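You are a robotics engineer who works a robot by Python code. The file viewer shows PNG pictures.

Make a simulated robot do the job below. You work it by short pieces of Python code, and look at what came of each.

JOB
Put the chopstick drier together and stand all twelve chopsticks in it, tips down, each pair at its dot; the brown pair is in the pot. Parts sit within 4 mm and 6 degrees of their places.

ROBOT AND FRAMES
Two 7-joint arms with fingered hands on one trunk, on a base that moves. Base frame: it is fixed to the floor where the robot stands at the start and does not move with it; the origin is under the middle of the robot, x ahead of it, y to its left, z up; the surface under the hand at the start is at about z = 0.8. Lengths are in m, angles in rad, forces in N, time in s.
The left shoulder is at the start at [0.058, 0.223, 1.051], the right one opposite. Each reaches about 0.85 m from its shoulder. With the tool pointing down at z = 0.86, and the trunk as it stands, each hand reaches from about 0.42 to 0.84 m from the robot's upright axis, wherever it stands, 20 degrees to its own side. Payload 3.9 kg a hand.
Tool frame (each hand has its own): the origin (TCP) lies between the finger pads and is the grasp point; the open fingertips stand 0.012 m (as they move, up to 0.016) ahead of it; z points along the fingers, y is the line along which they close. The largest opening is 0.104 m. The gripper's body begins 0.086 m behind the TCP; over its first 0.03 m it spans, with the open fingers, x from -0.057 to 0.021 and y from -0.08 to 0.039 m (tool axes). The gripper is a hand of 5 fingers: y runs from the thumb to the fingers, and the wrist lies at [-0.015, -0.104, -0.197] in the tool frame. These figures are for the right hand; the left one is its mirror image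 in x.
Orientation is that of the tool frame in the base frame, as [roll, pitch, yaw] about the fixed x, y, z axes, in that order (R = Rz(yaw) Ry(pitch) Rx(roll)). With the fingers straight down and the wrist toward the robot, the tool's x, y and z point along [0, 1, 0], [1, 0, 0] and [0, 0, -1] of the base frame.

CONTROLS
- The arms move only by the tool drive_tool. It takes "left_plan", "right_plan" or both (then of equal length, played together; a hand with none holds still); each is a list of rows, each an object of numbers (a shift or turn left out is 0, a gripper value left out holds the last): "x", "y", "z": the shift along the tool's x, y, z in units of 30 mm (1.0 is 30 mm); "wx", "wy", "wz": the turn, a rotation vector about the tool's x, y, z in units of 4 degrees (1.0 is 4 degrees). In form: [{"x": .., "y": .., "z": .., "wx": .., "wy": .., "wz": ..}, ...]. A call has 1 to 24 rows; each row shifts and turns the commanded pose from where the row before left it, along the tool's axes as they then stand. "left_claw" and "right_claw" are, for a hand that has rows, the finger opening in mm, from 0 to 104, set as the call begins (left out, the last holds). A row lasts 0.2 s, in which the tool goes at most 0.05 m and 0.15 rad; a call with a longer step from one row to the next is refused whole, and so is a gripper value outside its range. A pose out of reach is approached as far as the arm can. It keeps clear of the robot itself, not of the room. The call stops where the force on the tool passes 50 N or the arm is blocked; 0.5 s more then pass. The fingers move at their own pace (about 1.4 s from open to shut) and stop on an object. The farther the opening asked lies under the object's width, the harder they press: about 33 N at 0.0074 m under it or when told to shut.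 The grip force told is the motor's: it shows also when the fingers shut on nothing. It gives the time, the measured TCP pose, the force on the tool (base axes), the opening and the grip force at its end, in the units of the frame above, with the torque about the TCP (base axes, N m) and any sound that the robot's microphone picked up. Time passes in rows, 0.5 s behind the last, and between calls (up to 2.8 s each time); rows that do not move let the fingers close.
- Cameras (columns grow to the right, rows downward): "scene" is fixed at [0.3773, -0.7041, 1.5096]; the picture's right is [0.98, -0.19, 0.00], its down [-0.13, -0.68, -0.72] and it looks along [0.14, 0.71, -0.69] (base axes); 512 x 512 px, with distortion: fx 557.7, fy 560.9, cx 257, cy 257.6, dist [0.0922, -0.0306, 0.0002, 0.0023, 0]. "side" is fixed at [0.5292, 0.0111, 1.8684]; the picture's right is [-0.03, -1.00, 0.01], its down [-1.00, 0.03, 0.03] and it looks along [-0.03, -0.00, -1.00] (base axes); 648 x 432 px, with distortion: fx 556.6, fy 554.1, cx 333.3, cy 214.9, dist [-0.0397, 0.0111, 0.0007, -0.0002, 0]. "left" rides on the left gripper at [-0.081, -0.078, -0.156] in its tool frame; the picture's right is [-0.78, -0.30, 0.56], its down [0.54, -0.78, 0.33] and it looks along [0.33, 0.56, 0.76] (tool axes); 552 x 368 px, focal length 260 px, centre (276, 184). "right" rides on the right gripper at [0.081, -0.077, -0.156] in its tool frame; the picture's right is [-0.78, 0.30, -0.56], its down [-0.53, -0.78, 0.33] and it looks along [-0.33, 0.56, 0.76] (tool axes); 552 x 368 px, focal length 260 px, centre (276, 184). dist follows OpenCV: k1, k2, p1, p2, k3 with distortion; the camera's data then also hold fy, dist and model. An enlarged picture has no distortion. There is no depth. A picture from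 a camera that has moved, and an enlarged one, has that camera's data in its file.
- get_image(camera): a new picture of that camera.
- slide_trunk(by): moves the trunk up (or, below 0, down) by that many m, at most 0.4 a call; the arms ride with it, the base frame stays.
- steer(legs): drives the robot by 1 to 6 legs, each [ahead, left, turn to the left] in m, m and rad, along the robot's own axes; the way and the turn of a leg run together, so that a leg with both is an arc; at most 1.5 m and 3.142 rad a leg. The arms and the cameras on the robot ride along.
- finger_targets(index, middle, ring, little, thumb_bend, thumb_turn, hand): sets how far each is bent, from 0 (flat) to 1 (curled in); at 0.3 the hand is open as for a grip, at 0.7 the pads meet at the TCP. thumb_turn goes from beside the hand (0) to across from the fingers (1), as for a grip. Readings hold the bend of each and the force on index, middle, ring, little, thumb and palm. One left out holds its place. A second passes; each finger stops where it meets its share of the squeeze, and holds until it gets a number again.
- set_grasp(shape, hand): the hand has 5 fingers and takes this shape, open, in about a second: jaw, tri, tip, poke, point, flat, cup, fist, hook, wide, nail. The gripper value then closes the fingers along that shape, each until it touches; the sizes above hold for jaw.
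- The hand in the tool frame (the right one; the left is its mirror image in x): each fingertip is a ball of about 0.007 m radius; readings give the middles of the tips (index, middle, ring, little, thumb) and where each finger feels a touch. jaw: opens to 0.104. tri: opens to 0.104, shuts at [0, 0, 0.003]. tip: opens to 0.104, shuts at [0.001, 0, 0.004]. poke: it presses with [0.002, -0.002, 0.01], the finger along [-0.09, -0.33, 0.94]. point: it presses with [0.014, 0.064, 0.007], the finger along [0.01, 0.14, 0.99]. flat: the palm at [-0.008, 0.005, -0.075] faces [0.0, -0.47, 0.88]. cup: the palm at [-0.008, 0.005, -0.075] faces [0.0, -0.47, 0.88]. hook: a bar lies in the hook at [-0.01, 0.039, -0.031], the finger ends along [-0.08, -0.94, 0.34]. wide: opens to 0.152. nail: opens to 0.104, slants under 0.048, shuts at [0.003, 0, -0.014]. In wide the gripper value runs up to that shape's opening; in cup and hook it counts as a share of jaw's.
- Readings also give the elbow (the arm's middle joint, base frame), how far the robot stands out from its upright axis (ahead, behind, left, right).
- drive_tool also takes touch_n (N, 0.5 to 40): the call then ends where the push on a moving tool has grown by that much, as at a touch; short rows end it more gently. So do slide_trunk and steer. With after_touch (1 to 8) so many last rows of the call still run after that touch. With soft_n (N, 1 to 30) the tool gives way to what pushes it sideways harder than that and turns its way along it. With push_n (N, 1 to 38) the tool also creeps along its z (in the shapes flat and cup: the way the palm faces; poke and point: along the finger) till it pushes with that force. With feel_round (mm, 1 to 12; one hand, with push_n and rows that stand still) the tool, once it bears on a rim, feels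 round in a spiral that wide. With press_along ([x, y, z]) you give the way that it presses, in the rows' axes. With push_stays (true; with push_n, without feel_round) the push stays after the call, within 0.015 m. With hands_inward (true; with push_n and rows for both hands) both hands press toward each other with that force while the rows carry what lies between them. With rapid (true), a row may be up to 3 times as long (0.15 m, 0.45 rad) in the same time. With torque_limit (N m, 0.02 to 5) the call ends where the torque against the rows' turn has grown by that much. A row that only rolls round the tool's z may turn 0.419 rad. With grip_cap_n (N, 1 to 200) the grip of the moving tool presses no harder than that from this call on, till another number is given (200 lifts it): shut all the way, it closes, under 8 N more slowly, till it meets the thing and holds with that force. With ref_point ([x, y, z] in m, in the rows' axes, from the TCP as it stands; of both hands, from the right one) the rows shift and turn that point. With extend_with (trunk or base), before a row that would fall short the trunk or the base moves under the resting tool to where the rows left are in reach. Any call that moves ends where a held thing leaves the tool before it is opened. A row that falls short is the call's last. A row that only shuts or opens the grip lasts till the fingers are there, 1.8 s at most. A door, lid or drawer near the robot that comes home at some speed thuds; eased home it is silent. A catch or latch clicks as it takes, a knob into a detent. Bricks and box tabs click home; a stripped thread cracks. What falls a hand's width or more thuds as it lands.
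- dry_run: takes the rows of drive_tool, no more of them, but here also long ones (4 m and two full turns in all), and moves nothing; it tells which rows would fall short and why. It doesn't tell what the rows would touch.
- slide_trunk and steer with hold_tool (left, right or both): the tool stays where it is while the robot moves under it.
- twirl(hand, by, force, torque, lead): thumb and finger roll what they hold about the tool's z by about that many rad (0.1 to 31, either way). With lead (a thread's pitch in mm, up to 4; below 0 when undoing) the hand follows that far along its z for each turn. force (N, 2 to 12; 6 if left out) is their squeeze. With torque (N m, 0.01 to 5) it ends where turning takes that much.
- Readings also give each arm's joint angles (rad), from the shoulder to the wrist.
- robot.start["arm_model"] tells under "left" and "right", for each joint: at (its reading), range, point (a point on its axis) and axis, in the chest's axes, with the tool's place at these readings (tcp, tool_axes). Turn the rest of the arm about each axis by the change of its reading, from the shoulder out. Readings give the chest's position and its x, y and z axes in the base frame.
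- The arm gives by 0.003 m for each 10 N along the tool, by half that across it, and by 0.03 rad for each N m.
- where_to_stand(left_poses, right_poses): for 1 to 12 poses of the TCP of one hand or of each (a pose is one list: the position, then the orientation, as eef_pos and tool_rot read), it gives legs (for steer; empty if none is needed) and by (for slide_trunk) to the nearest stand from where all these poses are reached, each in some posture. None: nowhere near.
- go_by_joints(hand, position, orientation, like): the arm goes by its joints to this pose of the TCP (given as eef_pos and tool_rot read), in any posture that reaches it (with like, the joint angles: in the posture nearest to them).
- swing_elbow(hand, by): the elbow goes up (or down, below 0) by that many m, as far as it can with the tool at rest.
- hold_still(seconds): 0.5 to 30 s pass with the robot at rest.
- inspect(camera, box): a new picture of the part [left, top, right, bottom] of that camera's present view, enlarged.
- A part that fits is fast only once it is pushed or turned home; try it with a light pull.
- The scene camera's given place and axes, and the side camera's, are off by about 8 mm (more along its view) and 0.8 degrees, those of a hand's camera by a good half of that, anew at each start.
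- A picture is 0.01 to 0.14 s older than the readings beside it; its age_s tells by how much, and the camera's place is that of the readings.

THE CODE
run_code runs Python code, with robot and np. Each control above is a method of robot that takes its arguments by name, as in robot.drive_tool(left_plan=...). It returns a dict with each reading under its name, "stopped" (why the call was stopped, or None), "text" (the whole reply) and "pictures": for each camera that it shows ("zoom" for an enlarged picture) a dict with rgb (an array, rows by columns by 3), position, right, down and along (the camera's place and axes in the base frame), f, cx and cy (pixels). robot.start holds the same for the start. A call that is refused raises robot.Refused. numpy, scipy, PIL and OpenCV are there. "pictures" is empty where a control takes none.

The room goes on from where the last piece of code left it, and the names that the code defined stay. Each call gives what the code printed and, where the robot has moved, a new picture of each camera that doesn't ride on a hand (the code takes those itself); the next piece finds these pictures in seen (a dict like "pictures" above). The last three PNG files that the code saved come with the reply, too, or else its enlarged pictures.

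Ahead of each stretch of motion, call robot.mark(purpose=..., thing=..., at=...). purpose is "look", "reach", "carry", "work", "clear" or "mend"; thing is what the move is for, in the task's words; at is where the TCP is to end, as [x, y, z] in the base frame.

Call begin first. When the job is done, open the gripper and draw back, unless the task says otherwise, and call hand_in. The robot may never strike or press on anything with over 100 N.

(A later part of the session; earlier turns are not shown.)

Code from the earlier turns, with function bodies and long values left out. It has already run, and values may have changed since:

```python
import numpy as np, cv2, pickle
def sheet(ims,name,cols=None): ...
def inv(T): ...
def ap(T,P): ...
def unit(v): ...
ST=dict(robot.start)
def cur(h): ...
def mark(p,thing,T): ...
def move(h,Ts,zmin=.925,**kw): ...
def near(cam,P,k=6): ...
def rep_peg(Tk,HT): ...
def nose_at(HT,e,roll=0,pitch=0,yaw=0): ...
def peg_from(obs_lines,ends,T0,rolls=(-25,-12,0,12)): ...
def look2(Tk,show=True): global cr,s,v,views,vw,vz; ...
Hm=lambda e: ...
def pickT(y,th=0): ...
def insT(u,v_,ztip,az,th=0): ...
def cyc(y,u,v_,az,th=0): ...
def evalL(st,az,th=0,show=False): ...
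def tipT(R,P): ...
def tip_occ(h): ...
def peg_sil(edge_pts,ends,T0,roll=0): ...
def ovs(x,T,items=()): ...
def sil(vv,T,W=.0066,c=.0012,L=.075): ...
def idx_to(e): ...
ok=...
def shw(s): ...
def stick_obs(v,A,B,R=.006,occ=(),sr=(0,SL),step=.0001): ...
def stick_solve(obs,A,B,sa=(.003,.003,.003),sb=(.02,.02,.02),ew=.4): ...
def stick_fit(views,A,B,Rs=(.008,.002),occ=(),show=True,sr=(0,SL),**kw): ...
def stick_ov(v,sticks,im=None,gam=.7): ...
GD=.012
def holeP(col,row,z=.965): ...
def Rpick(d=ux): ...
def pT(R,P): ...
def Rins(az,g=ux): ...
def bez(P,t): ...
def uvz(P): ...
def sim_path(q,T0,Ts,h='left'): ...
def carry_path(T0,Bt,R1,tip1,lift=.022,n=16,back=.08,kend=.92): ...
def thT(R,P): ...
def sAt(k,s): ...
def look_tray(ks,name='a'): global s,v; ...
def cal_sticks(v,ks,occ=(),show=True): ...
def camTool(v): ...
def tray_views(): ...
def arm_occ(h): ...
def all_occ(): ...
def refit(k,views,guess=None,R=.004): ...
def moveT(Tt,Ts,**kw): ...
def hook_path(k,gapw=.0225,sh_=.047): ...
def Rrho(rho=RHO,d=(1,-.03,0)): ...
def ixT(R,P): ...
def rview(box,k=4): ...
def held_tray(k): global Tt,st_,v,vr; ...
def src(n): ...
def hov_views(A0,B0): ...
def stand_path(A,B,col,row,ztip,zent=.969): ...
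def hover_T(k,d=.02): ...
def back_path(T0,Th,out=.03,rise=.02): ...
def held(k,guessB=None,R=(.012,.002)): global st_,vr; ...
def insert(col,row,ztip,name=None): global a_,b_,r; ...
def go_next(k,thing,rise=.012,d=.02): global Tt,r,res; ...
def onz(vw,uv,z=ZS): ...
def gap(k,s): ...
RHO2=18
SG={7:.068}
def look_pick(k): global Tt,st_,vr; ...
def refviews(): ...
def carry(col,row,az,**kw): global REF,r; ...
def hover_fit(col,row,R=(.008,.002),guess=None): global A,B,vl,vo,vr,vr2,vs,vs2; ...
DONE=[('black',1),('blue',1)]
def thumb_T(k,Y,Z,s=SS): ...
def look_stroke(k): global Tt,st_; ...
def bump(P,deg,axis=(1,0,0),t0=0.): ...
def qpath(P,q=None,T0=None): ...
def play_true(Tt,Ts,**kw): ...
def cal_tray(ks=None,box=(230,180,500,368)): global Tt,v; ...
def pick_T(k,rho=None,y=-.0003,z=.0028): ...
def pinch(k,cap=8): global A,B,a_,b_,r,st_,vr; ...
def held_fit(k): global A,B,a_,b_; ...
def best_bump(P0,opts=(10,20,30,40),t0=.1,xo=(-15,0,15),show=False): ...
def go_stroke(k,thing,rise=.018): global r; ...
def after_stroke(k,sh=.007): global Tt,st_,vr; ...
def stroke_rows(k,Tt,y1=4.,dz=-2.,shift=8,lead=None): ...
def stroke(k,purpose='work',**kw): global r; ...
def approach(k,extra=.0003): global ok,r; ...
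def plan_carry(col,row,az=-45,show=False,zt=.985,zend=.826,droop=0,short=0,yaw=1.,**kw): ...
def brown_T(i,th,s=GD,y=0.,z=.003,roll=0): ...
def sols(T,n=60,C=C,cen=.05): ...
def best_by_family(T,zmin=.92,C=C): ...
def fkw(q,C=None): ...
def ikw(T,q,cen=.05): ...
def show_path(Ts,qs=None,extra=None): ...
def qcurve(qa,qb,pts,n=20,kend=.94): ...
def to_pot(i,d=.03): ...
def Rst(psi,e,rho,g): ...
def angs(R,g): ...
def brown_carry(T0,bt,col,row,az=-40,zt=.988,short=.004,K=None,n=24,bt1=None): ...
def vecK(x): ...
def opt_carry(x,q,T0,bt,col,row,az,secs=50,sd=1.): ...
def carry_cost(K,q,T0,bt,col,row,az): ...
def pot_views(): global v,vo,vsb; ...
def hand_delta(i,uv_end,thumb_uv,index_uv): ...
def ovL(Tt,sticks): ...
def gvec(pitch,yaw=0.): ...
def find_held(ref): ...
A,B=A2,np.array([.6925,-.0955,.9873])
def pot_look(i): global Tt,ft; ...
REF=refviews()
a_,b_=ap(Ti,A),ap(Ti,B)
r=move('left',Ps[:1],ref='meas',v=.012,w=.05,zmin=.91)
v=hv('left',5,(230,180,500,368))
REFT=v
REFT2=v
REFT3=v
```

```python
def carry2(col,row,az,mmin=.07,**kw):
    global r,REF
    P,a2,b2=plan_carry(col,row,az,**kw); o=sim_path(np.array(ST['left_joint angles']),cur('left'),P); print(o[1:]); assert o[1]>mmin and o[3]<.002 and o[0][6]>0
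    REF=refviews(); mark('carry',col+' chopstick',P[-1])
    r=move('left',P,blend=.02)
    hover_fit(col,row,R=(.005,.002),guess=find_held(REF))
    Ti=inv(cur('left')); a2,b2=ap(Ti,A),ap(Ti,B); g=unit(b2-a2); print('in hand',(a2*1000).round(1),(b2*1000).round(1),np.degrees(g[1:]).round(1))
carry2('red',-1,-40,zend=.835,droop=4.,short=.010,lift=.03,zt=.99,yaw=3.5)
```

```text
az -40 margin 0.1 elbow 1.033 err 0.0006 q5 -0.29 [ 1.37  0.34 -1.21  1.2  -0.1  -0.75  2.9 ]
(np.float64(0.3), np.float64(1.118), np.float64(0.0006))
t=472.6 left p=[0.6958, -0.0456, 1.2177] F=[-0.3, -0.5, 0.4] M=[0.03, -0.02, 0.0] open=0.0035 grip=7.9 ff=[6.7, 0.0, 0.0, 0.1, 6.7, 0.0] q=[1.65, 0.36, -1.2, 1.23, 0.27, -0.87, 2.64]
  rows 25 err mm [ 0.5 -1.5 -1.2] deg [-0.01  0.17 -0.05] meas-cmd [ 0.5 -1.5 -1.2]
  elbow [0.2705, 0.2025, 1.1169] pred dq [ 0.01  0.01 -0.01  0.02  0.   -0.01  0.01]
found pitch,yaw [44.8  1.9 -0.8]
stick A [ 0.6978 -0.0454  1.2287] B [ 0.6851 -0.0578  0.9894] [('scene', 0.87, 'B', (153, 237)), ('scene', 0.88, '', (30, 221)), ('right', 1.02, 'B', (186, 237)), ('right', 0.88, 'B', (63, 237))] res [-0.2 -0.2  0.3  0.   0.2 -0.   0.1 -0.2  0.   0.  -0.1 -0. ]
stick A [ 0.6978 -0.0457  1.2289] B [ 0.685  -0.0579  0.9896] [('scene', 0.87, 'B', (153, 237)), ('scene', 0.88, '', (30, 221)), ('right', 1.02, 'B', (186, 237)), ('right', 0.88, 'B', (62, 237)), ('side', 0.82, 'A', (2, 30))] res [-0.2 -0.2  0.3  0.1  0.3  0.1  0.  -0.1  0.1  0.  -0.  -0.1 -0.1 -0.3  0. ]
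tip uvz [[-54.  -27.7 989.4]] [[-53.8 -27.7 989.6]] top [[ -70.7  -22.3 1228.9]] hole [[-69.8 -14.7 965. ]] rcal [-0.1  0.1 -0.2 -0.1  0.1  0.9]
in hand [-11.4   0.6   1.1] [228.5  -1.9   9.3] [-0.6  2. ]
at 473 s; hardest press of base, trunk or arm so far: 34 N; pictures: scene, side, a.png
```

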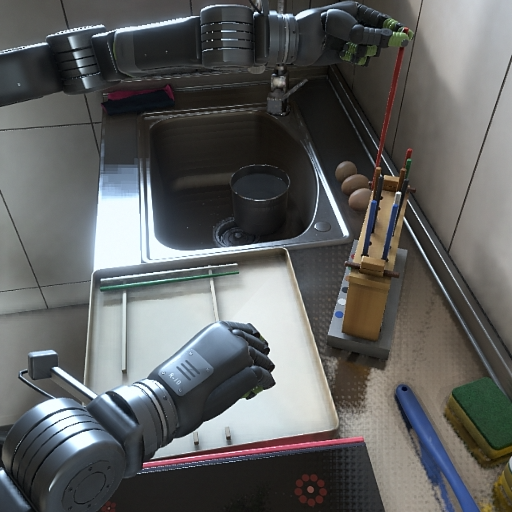

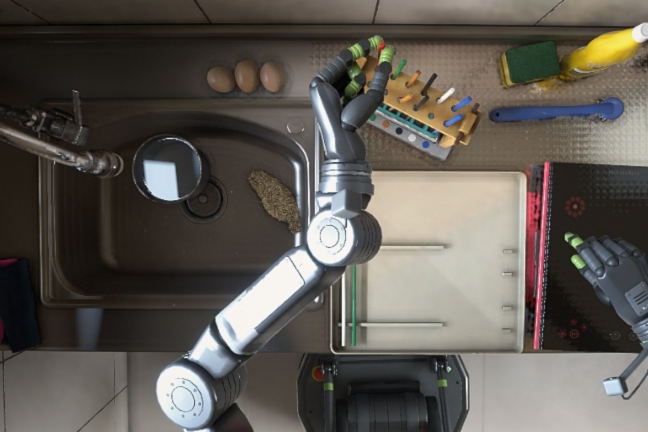

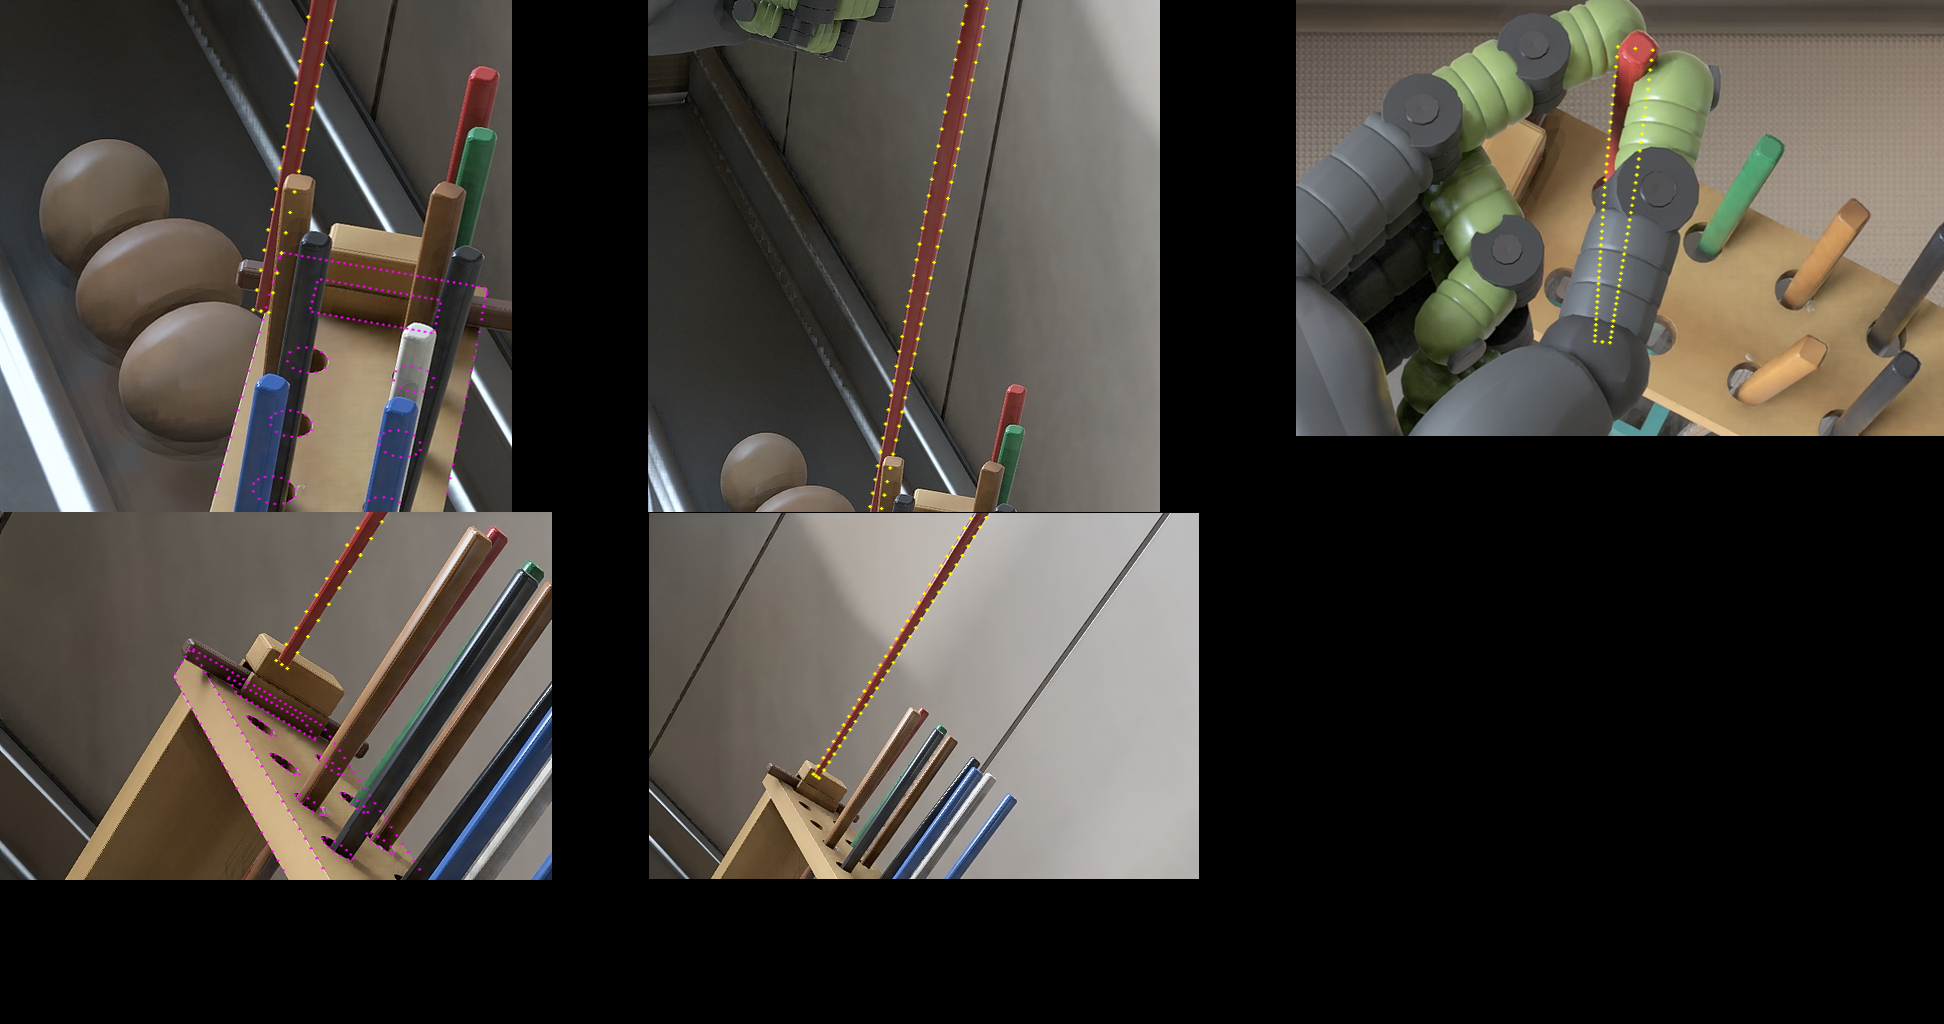

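```python
def over_hole(col,row):
    global a_,b_,r
    Ps=stand_path(A,B,col,row,.835,zent=.973); Ti=inv(cur('left')); a_,b_=ap(Ti,A),ap(Ti,B)
    o=sim_path(np.array(ST['left_joint angles']),cur('left'),Ps); print(o[1:])
    mark('carry',col+' chopstick',Ps[0])
    r=move('left',Ps[:1],ref='meas',v=.012,w=.05,zmin=.91)
    hover_fit(col,row,R=(.004,.002))
    Ti=inv(cur('left')); a2,b2=ap(Ti,A),ap(Ti,B); g=unit(b2-a2); print('in hand',(a2*1000).round(1),(b2*1000).round(1),np.degrees(g[1:]).round(1))
over_hole('red',-1)
```

```text
turn deg 4.8 shift mm [19.1  7.8]
(np.float64(0.05), np.float64(1.023), np.float64(0.0007))
t=473.7 left p=[0.6991, -0.0476, 1.2053] F=[-0.4, -0.1, -0.9] M=[-0.02, -0.02, -0.02] open=0.0035 grip=8.3 ff=[6.8, 0.1, 0.0, 0.0, 6.8, 0.1] q=[1.57, 0.35, -1.14, 1.23, 0.11, -0.83, 2.65]
  rows 5 err mm [ 0.8 -0.2  0.7] deg [-0.02 -0.11 -0.13] meas-cmd [ 1.3 -1.7 -0.6]
  elbow [0.2716, 0.1975, 1.0957] pred dq [-0.03 -0.01  0.07 -0.   -0.02 -0.   -0.05]
stick A [ 0.6998 -0.0465  1.2168] B [ 0.7036 -0.0506  0.9769] [('scene', 1.01, '', (146, 183)), ('scene', 0.93, '', (30, 183)), ('right', 1.01, 'B', (185, 237)), ('right', 0.88, 'B', (47, 237))] res [-0.   0.  -0.   0.   0.  -0.   0.1  0.  -0.  -0.1 -0. ]
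stick A [ 0.6989 -0.0476  1.2167] B [ 0.7045 -0.0497  0.9768] [('scene', 1.01, '', (146, 183)), ('scene', 0.93, '', (30, 183)), ('right', 1.01, 'B', (185, 237)), ('right', 0.88, 'B', (47, 237)), ('side', 0.67, 'A', (2, 207))] res [ 0.1  0.2 -0.2  0.3 -0.1 -0.2  0.1  0.4 -0.2 -0.  -0.2  0.2 -0.5  0. ]
tip uvz [[-69.1 -14.9 976.9]] [[-70.4 -14.5 976.8]] top [[ -69.5  -20.4 1216.7]] hole [[-69.8 -14.7 965. ]] rcal [ 0.1  0.2 -0.1 -0.   0.1  0.9]
in hand [-11.4   0.1  -0.2] [228.4  -1.9   8.4] [-0.5  2.1]
at 474 s; hardest press of base, trunk or arm so far: 34 N; pictures: scene, side, a.png
```

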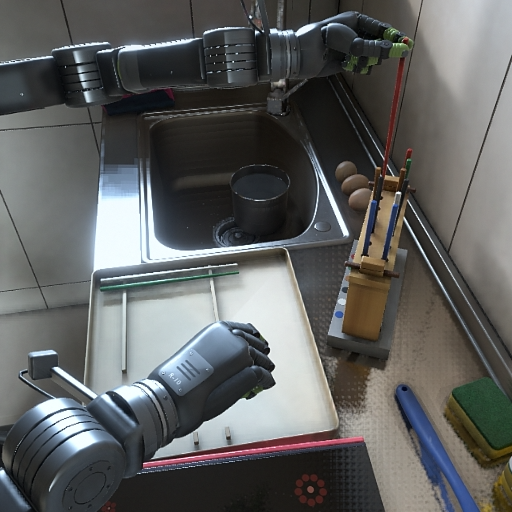

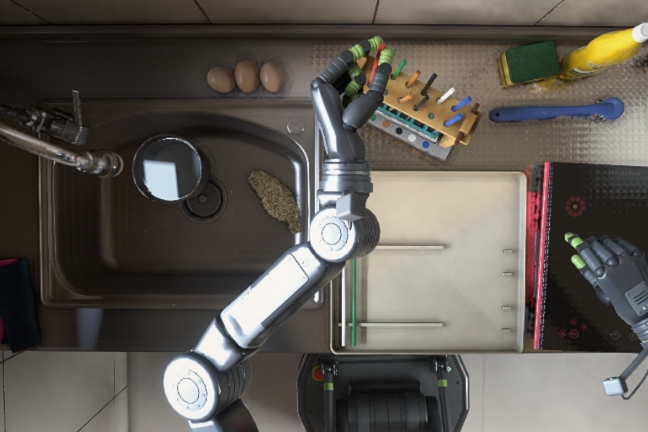

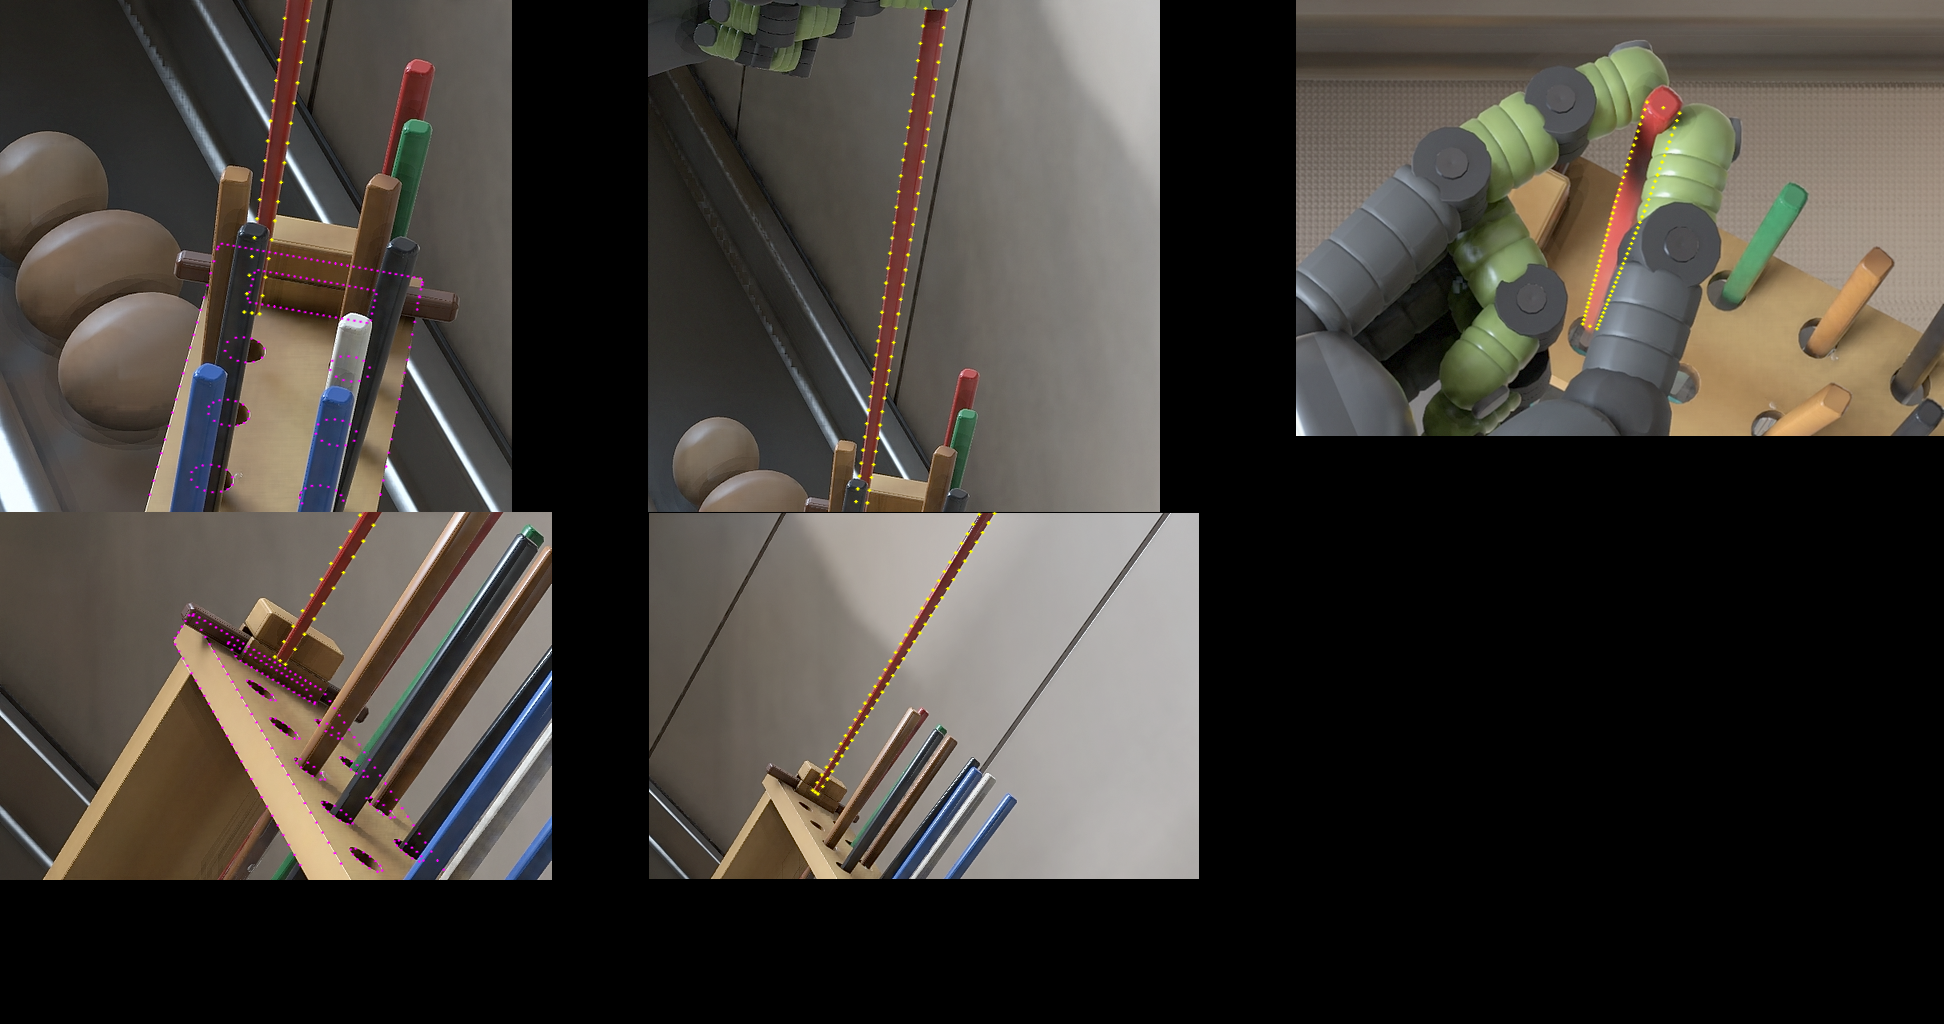

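```python
def insert(col,row,ztip,mmin=.06):
    global a_,b_,r
    Ps=stand_path(A,B,col,row,ztip); Ti=inv(cur('left')); a_,b_=ap(Ti,A),ap(Ti,B)
    o=sim_path(np.array(ST['left_joint angles']),cur('left'),Ps); print(o); assert o[1]>mmin and o[3]<.002
    mark('carry',col+' chopstick',Ps[-1])
    r=move('left',Ps,ref='meas',blend=.003,v=.012,w=.05,touch_n=3,zmin=.91)
    A1,B1=ap(cur('left'),a_),ap(cur('left'),b_); print((uvz([A1,B1])*1000).round(1).tolist())
    vs=near('scene',holeP(col,row,1.0),4); vr=rview((170,10,354,133),3); vg=rview((150,100,288,192),4)
    sheet([stick_ov(vs,[(A1,B1)]),stick_ov(vr,[(A1,B1)]),stick_ov(vg,[(A1,B1)])],'a')
insert('red',-1,.833)
```

```text
turn deg 0.3 shift mm [-0.4 -0.4]
(array([ 1.3084,  0.3487, -1.1501,  1.2234, -0.2451, -0.7347,  2.8959]), np.float64(0.11), np.float64(1.013), np.float64(0.0002))
t=480.1 left p=[0.7019, -0.0474, 1.0598] F=[-1.2, -0.7, 0.3] M=[0.0, -0.02, 0.01] open=0.0032 grip=7.7 ff=[6.7, 0.1, 0.1, 0.0, 6.8, 0.0] q=[1.14, 0.24, -0.82, 1.22, -0.3, -0.67, 2.6]
  rows 15 err mm [-0.3  1.7 -1.7] deg [-0.   -0.27  0.  ] meas-cmd [ 0.8 -0.  -2.3]
  elbow [0.2441, 0.166, 0.9644] pred dq [-0.17 -0.11  0.34 -0.   -0.06  0.06 -0.29]
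[[-71.0, -18.0, 1071.2], [-71.9, -12.1, 831.3]]
at 480 s; hardest press of base, trunk or arm so far: 34 N; pictures: scene, side, a.png
```

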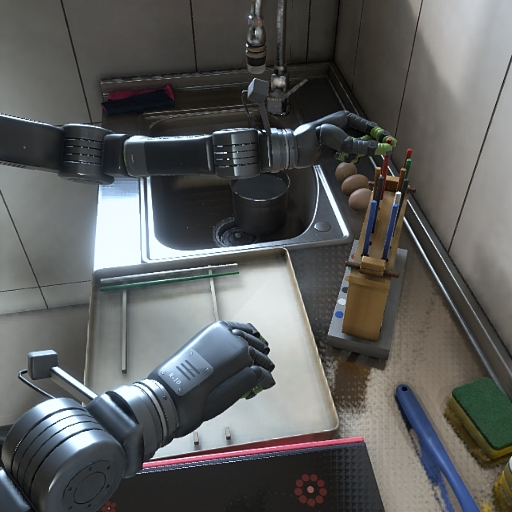

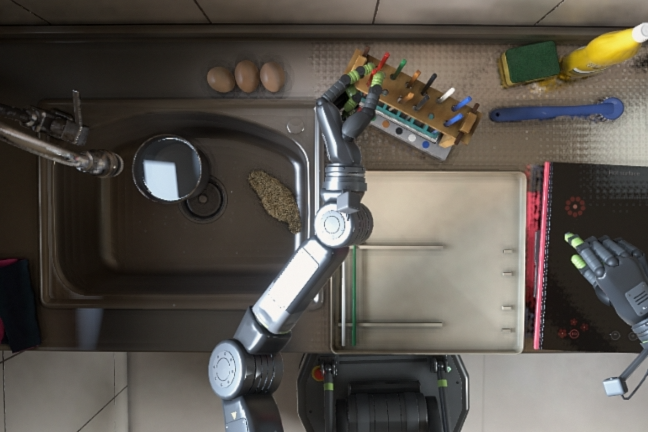

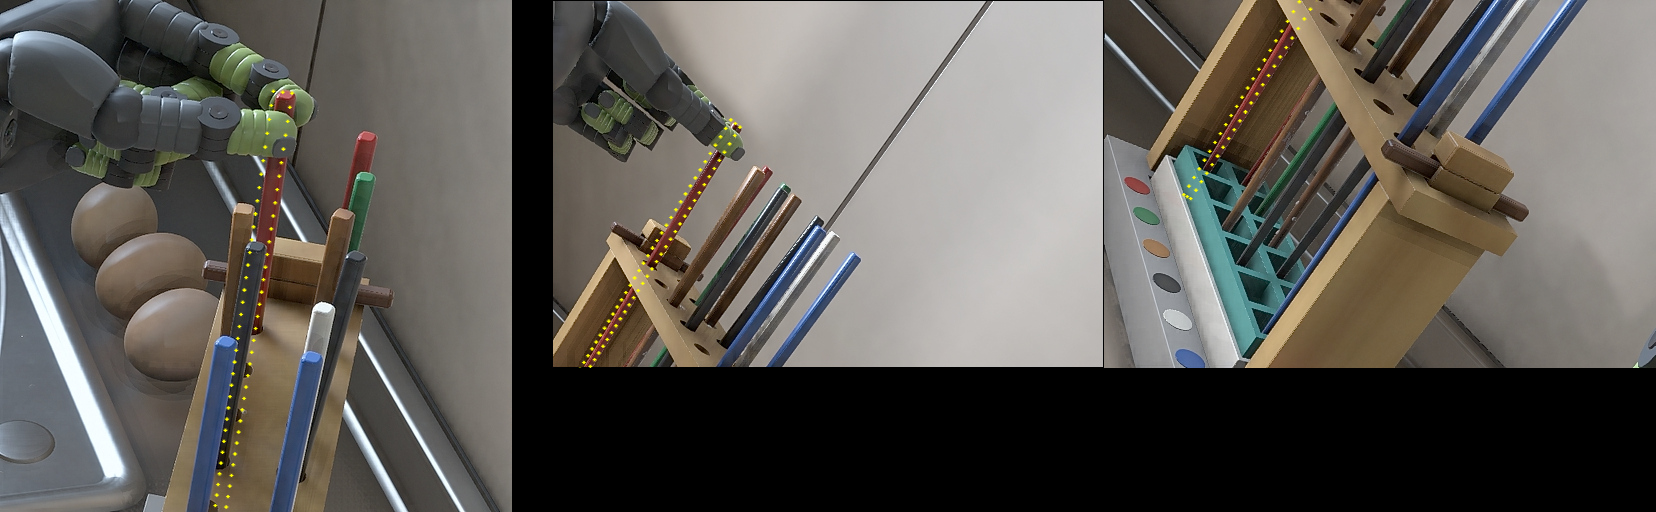

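```python
DONE.append(('red',-1))
go_stroke(1,'red chopstick',rise=.01)
REFT4=v
```

```text
bump 40 0 margin 0.19 elbow 0.961 q5 -0.51 [ 2.01  0.6  -2.16  2.04  1.8  -0.78 -0.34]
t=481.7 left p=[0.702, -0.0472, 1.06] F=[0.3, -0.7, 0.4] M=[0.06, -0.01, -0.02] open=0.0098 grip=0.0 ff=[0.0, 0.0, 0.0, 0.0, 0.0, 0.0] q=[1.14, 0.24, -0.82, 1.22, -0.3, -0.67, 2.6]
t=488.5 left p=[0.2903, -0.0264, 0.841] F=[0.3, -0.5, 0.3] M=[-0.01, 0.0, -0.04] open=0.0099 grip=0.1 ff=[0.0, 0.1, 0.0, 0.0, 0.1, 0.1] q=[2.0, 0.59, -2.15, 2.04, 1.77, -0.78, -0.33]
  rows 29 err mm [ 0.  -1.4 -1.3] deg [ 0.08 -0.06 -0.16] meas-cmd [ 0.  -1.4 -1.3]
  elbow [0.2253, 0.2732, 1.198] pred dq [-0.02 -0.01  0.01 -0.   -0.03 -0.    0.02]
cal [ 0.2  0.   0.1 -0.  -0.4 -0.3] [0.88, 1.09] [ 0.1  0.1  0.   0.  -0.1  0. ]
true-reading mm [-1.16  0.93 -2.25]
cal [ 0.2  0.   0.1 -0.  -0.4 -0.3] [0.88, 1.09] [ 0.1  0.1  0.   0.  -0.1  0. ]
true-reading mm [-1.16  0.93 -2.25]
thumb off target [-1.1 -1.5 14.8] [[-0.6, 12.9, 3.2], [0.0, -12.6, 2.6]]
at 489 s; hardest press of base, trunk or arm so far: 34 N; pictures: scene, side, a.png, b.png
```

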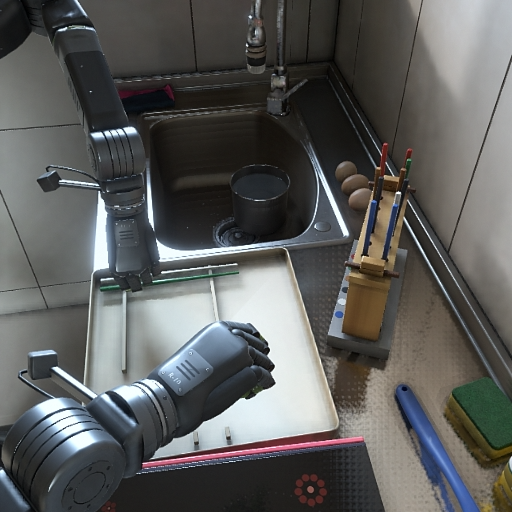

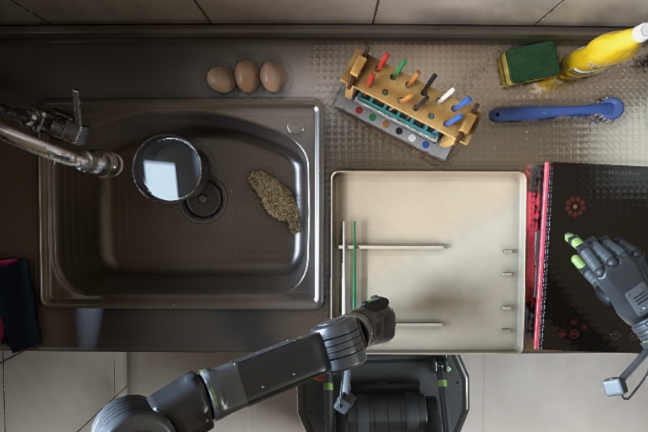

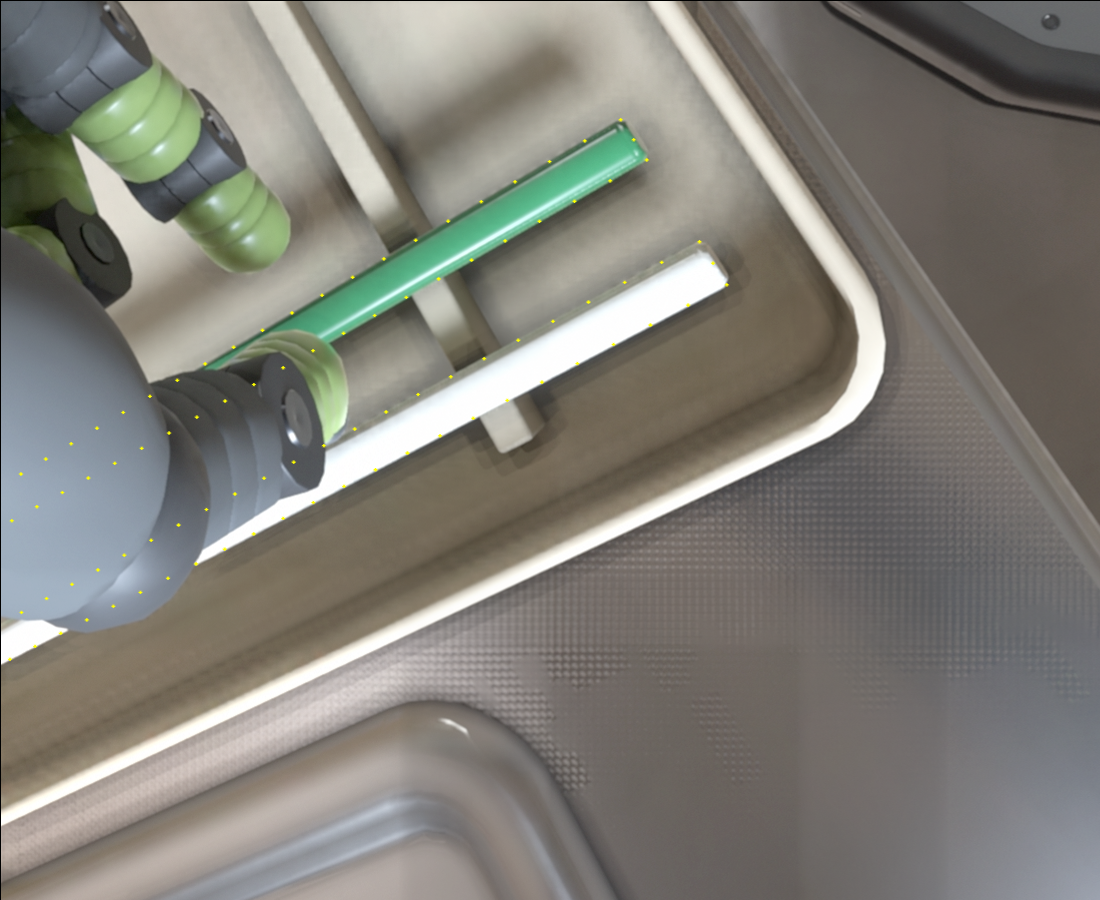

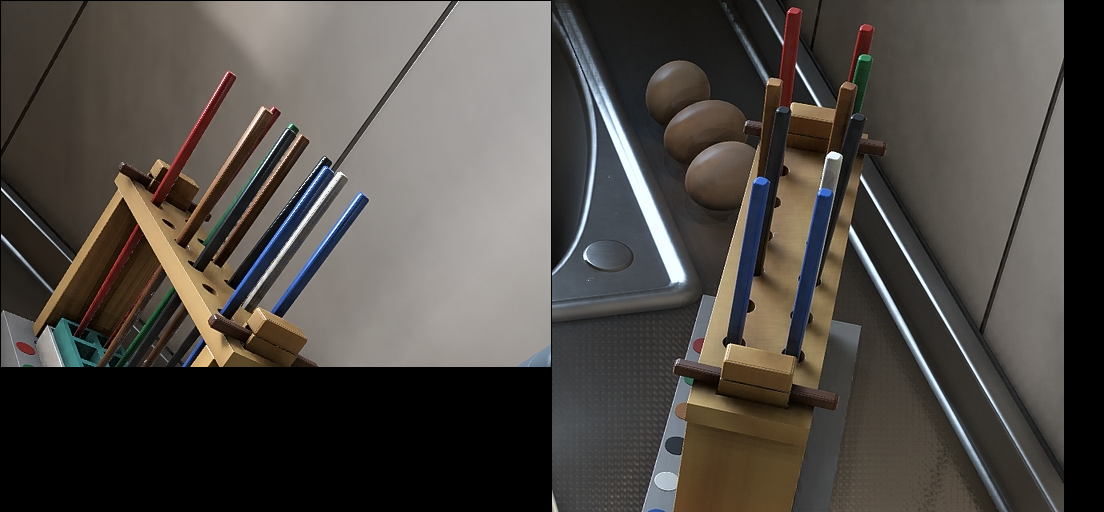

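```python
from scipy.ndimage import map_coordinates
def prof(v,P):
    q=v.proj(P); g=v.rgb.astype(float).mean(2); return map_coordinates(g,[q[:,1],q[:,0]],order=1,cval=np.nan)
vsd=near('side',np.array([.36,.02,.82]),6); vsc=near('scene',np.array([.40,.02,.82]),6)
ys=np.arange(.012,.04,.0001)
for z in (.815,.82,.825,.83):
    out=[]
    for vv,xs in ((REFT,np.linspace(.26,.30,9)),(REFT4,np.linspace(.26,.30,9)),(vsd,np.linspace(.34,.38,9)),(vsc,np.linspace(.38,.42,9))):
        pr=np.nanmean([prof(vv,np.c_[np.full_like(ys,x),ys-(x-.28)*.029,np.full_like(ys,z)]) for x in xs],0)
        d=np.gradient(pr); out.append((round(ys[np.nanargmax(d)]*1000,1),round(ys[np.nanargmin(d)]*1000,1)))
    print(z,out)
xs=np.arange(.2,.232,.0001)
for z in (.815,.82,.825,.83):
    out=[]
    for vv in (REFT,REFT4,REFT2,REFT3):
        pr=np.nanmean([prof(vv,np.c_[xs,np.full_like(xs,y),np.full_like(xs,z)]) for y in np.linspace(-.03,-.01,9)],0)
        d=np.gradient(pr); out.append((round(xs[np.nanargmax(d)]*1000,1),round(xs[np.nanargmin(d)]*1000,1)))
    print('front',z,out)
sheet([vsd.rgb,vsc.rgb],'a')
print(RHO2,GD,SG)
```

```text
0.815 [(np.float64(25.6), np.float64(27.7)), (np.float64(24.9), np.float64(27.1)), (np.float64(23.2), np.float64(25.4)), (np.float64(33.9), np.float64(38.7))]
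0.82 [(np.float64(24.3), np.float64(26.4)), (np.float64(24.1), np.float64(26.3)), (np.float64(23.1), np.float64(25.4)), (np.float64(35.8), np.float64(33.4))]
0.825 [(np.float64(23.0), np.float64(25.0)), (np.float64(23.3), np.float64(25.4)), (np.float64(23.1), np.float64(25.4)), (np.float64(30.5), np.float64(28.1))]
0.83 [(np.float64(21.6), np.float64(23.6)), (np.float64(22.5), np.float64(24.6)), (np.float64(23.1), np.float64(25.3)), (np.float64(25.2), np.float64(22.7))]
front 0.815 [(np.float64(219.4), np.float64(223.2)), (np.float64(219.3), np.float64(223.1)), (np.float64(217.4), np.float64(225.1)), (np.float64(217.3), np.float64(225.6))]
front 0.82 [(np.float64(219.2), np.float64(222.9)), (np.float64(219.1), np.float64(222.8)), (np.float64(216.1), np.float64(223.6)), (np.float64(215.9), np.float64(223.9))]
front 0.825 [(np.float64(218.9), np.float64(222.6)), (np.float64(218.8), np.float64(222.5)), (np.float64(214.8), np.float64(222.1)), (np.float64(214.5), np.float64(222.3))]
front 0.83 [(np.float64(218.7), np.float64(222.2)), (np.float64(219.6), np.float64(222.1)), (np.float64(213.5), np.float64(220.6)), (np.float64(213.0), np.float64(220.7))]
18 0.012 {7: 0.068}
at 489 s; hardest press of base, trunk or arm so far: 34 N; pictures: a.png
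```

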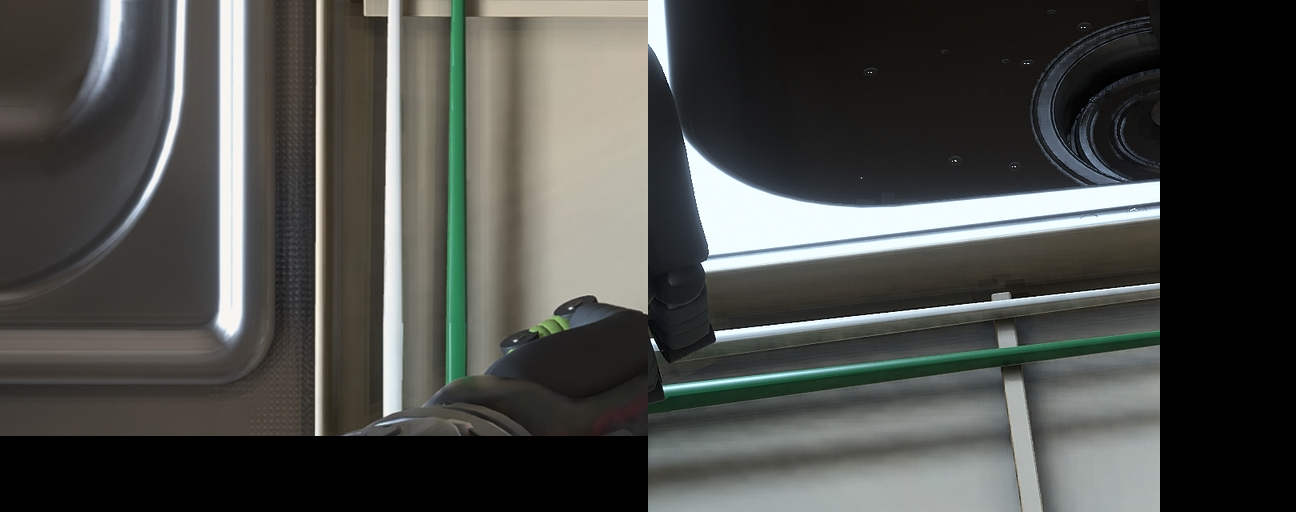

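```python
stroke(1,y1=3.,dz=-1.8,shift=11)
```

```text
t=492.2 left p=[0.2486, -0.0357, 0.8361] F=[0.9, 0.3, -0.4] M=[0.01, 0.0, 0.02] open=0.0099 grip=0.0 ff=[0.0, 0.0, 0.0, 0.1, 0.0, 0.0] q=[2.04, 0.56, -2.2, 2.18, 1.64, -0.72, -0.11]
cal [ 0.3  0.8 -0.3  1.8 -0.6 -0.1] [0.88] [ 0.  -0.   0.2]
true-reading mm [-2.41  0.04 -2.09]
cal [ 0.3  0.8 -0.3  1.8 -0.6 -0.1] [0.89] [ 0.  -0.   0.2]
true-reading mm [-2.41  0.04 -2.09]
stick A [ 0.2354 -0.0334  0.8168] B [ 0.4753 -0.0238  0.8173] [('side', 0.98, 'B', (48, 237)), ('right', 0.97, 'B', (207, 237)), ('left', 1.0, 'A', (2, 23))] res [ 0.1  0.1  0.1 -0.1 -0.1  0.1 -0.1  0.  -0.3  0.1]
moved mm [ -0.  -15.4  -0. ] [-0.   1.5  0.3] gap 27.8 stick in tool [ 1.1  2.7 17.2]
end err [-0.7 -0.4  0.3]
at 492 s; hardest press of base, trunk or arm so far: 34 N; pictures: scene, side, a.png
```

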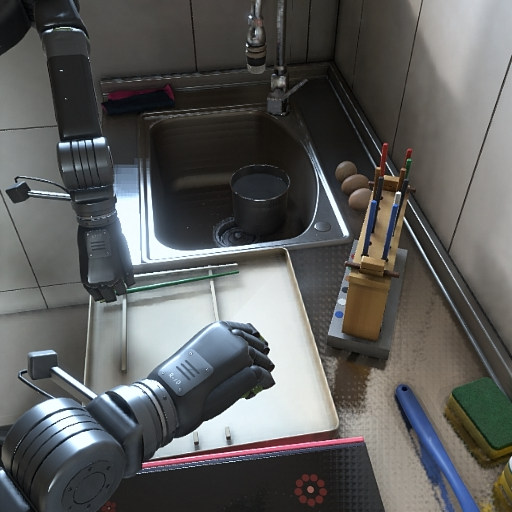

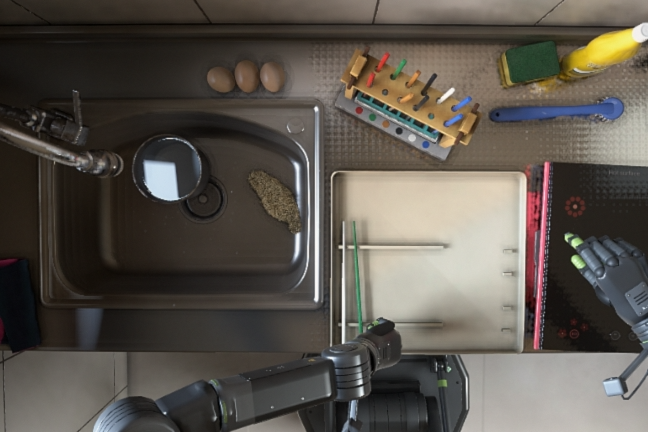

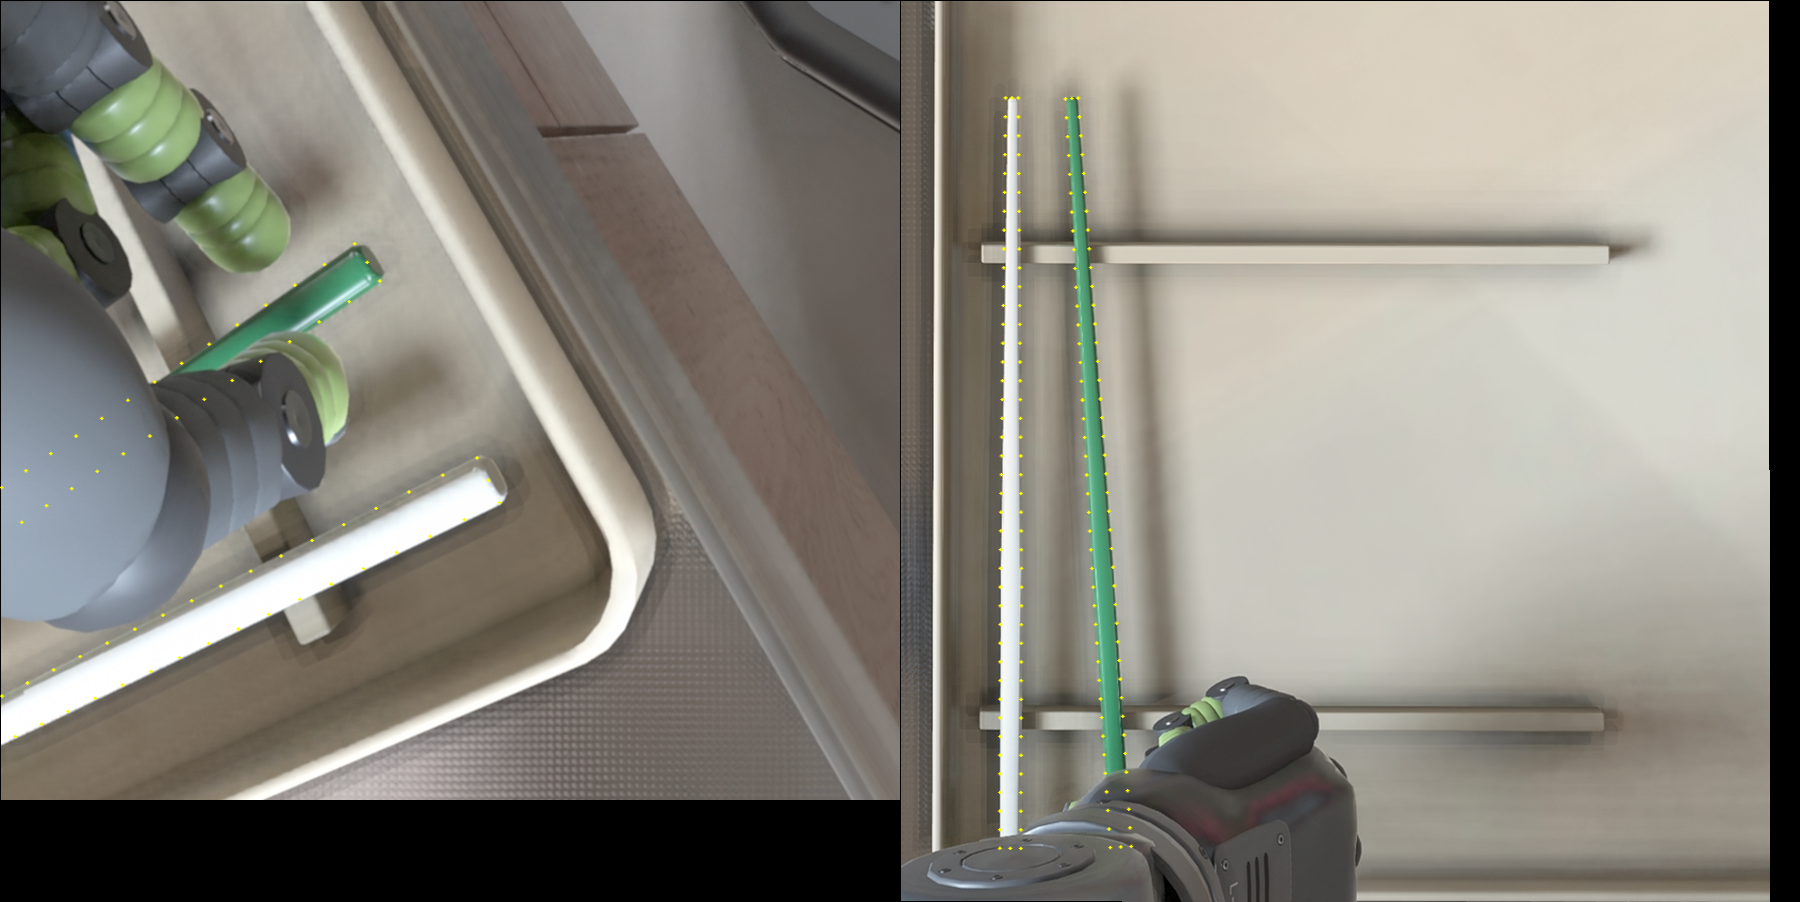

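```python
cal_tray([0,1])
approach(1)
if ok: 
    pinch(1,8)
    for az in (-36,-40,-43): plan_carry('green',-1,az,az==-40,zend=.843,droop=4.,short=.015,lift=.03,zt=.987,yaw=2.)
```

```text
cal [ 0.2  0.5 -0.2  1.2 -0.4  0. ] [0.87, 1.07] [-0.  -0.   0.4  0.   0.  -0.1]
true-reading mm [-1.74 -0.15 -1.98]
t=493.7 left p=[0.2483, -0.0341, 0.8205] F=[-0.3, -0.6, 0.2] M=[-0.02, 0.02, 0.0] open=0.0097 grip=0.0 ff=[0.6, 0.1, 0.0, 0.0, 0.1, 0.1] q=[1.98, 0.58, -2.19, 2.18, 1.55, -0.74, -0.0]
  rows 6 err mm [-0.9 -0.3 -0.6] deg [ 0.25  0.31 -0.11] meas-cmd [-0.3 -1.  -1.7]
  elbow [0.2291, 0.2659, 1.1883] pred dq [-0.04  0.03  0.05 -0.   -0.01 -0.05 -0.01]
cal [ 0.3  0.5 -0.3  1.4 -0.9 -0.1] [0.94, 1.01] [ 0.   0.   0.4 -0.  -0.  -0. ]
true-reading mm [-1.16  0.25 -2.48]
stick in tool [ 0.3 -0.5  1.4] [-0.0013, 0.0119, 0.0039] [[-0.0037, 0.0153, 0.0129], None, None, None, None]
t=494.9 left p=[0.2483, -0.0339, 0.8206] F=[-0.7, 0.2, 0.2] M=[-0.01, -0.02, -0.02] open=0.0002 grip=8.2 ff=[8.0, 0.0, 0.0, 0.1, 8.2, 0.0] q=[1.98, 0.58, -2.19, 2.18, 1.55, -0.74, -0.0]
[-0.0009, 0.007, 0.0048] [0.0001, -0.0085, 0.0033] [[-0.0014, 0.0029, 0.0037], None, None, None, [0.0002, -0.0039, 0.0034]]
cal [ 0.3  0.7 -0.5  1.9 -1.   0. ] [0.92] [-0.1  0.1  0.2]
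true-reading mm [-1.56  0.35 -2.81]
stick A [ 0.2357 -0.0325  0.8169] B [ 0.4754 -0.0436  0.8205] [('side', 1.01, 'B', (54, 237)), ('right', 1.02, 'B', (200, 237))] res [-0.   0.   0.1 -0.   0.  -0.   0. ]
in hand: top [-11.   -1.1   1.3] tip [228.1  16.8  -9.1] at x=0 [ 0.  -0.3  0.8] yaw/pitch deg [ 4.3 -2.5]
az -36 margin 0.03 elbow 1.038 err 0.0011 q5 -0.23 [ 1.41  0.3  -1.28  1.25 -0.15 -0.93  2.97]
az -40 margin 0.0 elbow 1.128 err 0.0593 q5 0.56 [ 1.76  0.26 -2.49  0.82  2.63  0.56  1.32]
[ 0.403 -0.059  1.067] [0.536 0.079 0.942] [[-0.102 -0.224  0.942]]
[ 0.44  -0.063  1.099] [0.551 0.073 0.952] [[-0.105 -0.208  0.952]]
[ 0.478 -0.068  1.129] [0.567 0.062 0.962] [[-0.102 -0.189  0.962]]
[ 0.516 -0.072  1.155] [0.583 0.044 0.97 ] [[-0.095 -0.166  0.97 ]]
[ 0.553 -0.076  1.178] [0.6   0.023 0.977] [[-0.084 -0.141  0.977]]
[ 0.587 -0.077  1.196] [ 0.617 -0.001  0.982] [[-0.071 -0.115  0.982]]
[ 0.617 -0.076  1.209] [ 0.633 -0.026  0.986] [[-0.057 -0.089  0.986]]
[ 0.643 -0.068  1.216] [ 0.649 -0.047  0.988] [[-0.046 -0.065  0.988]]
[ 0.663 -0.06   1.217] [ 0.664 -0.061  0.988] [[-0.041 -0.045  0.988]]
[ 0.677 -0.067  1.216] [ 0.678 -0.068  0.987] [[-0.042 -0.03   0.987]]
az -43 margin 0.0 elbow 1.143 err 0.057 q5 0.52 [ 1.8   0.25 -2.47  0.85  2.63  0.52  1.31]
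at 495 s; hardest press of base, trunk or arm so far: 34 N; pictures: scene, side, a.png, b.png, c.png
```

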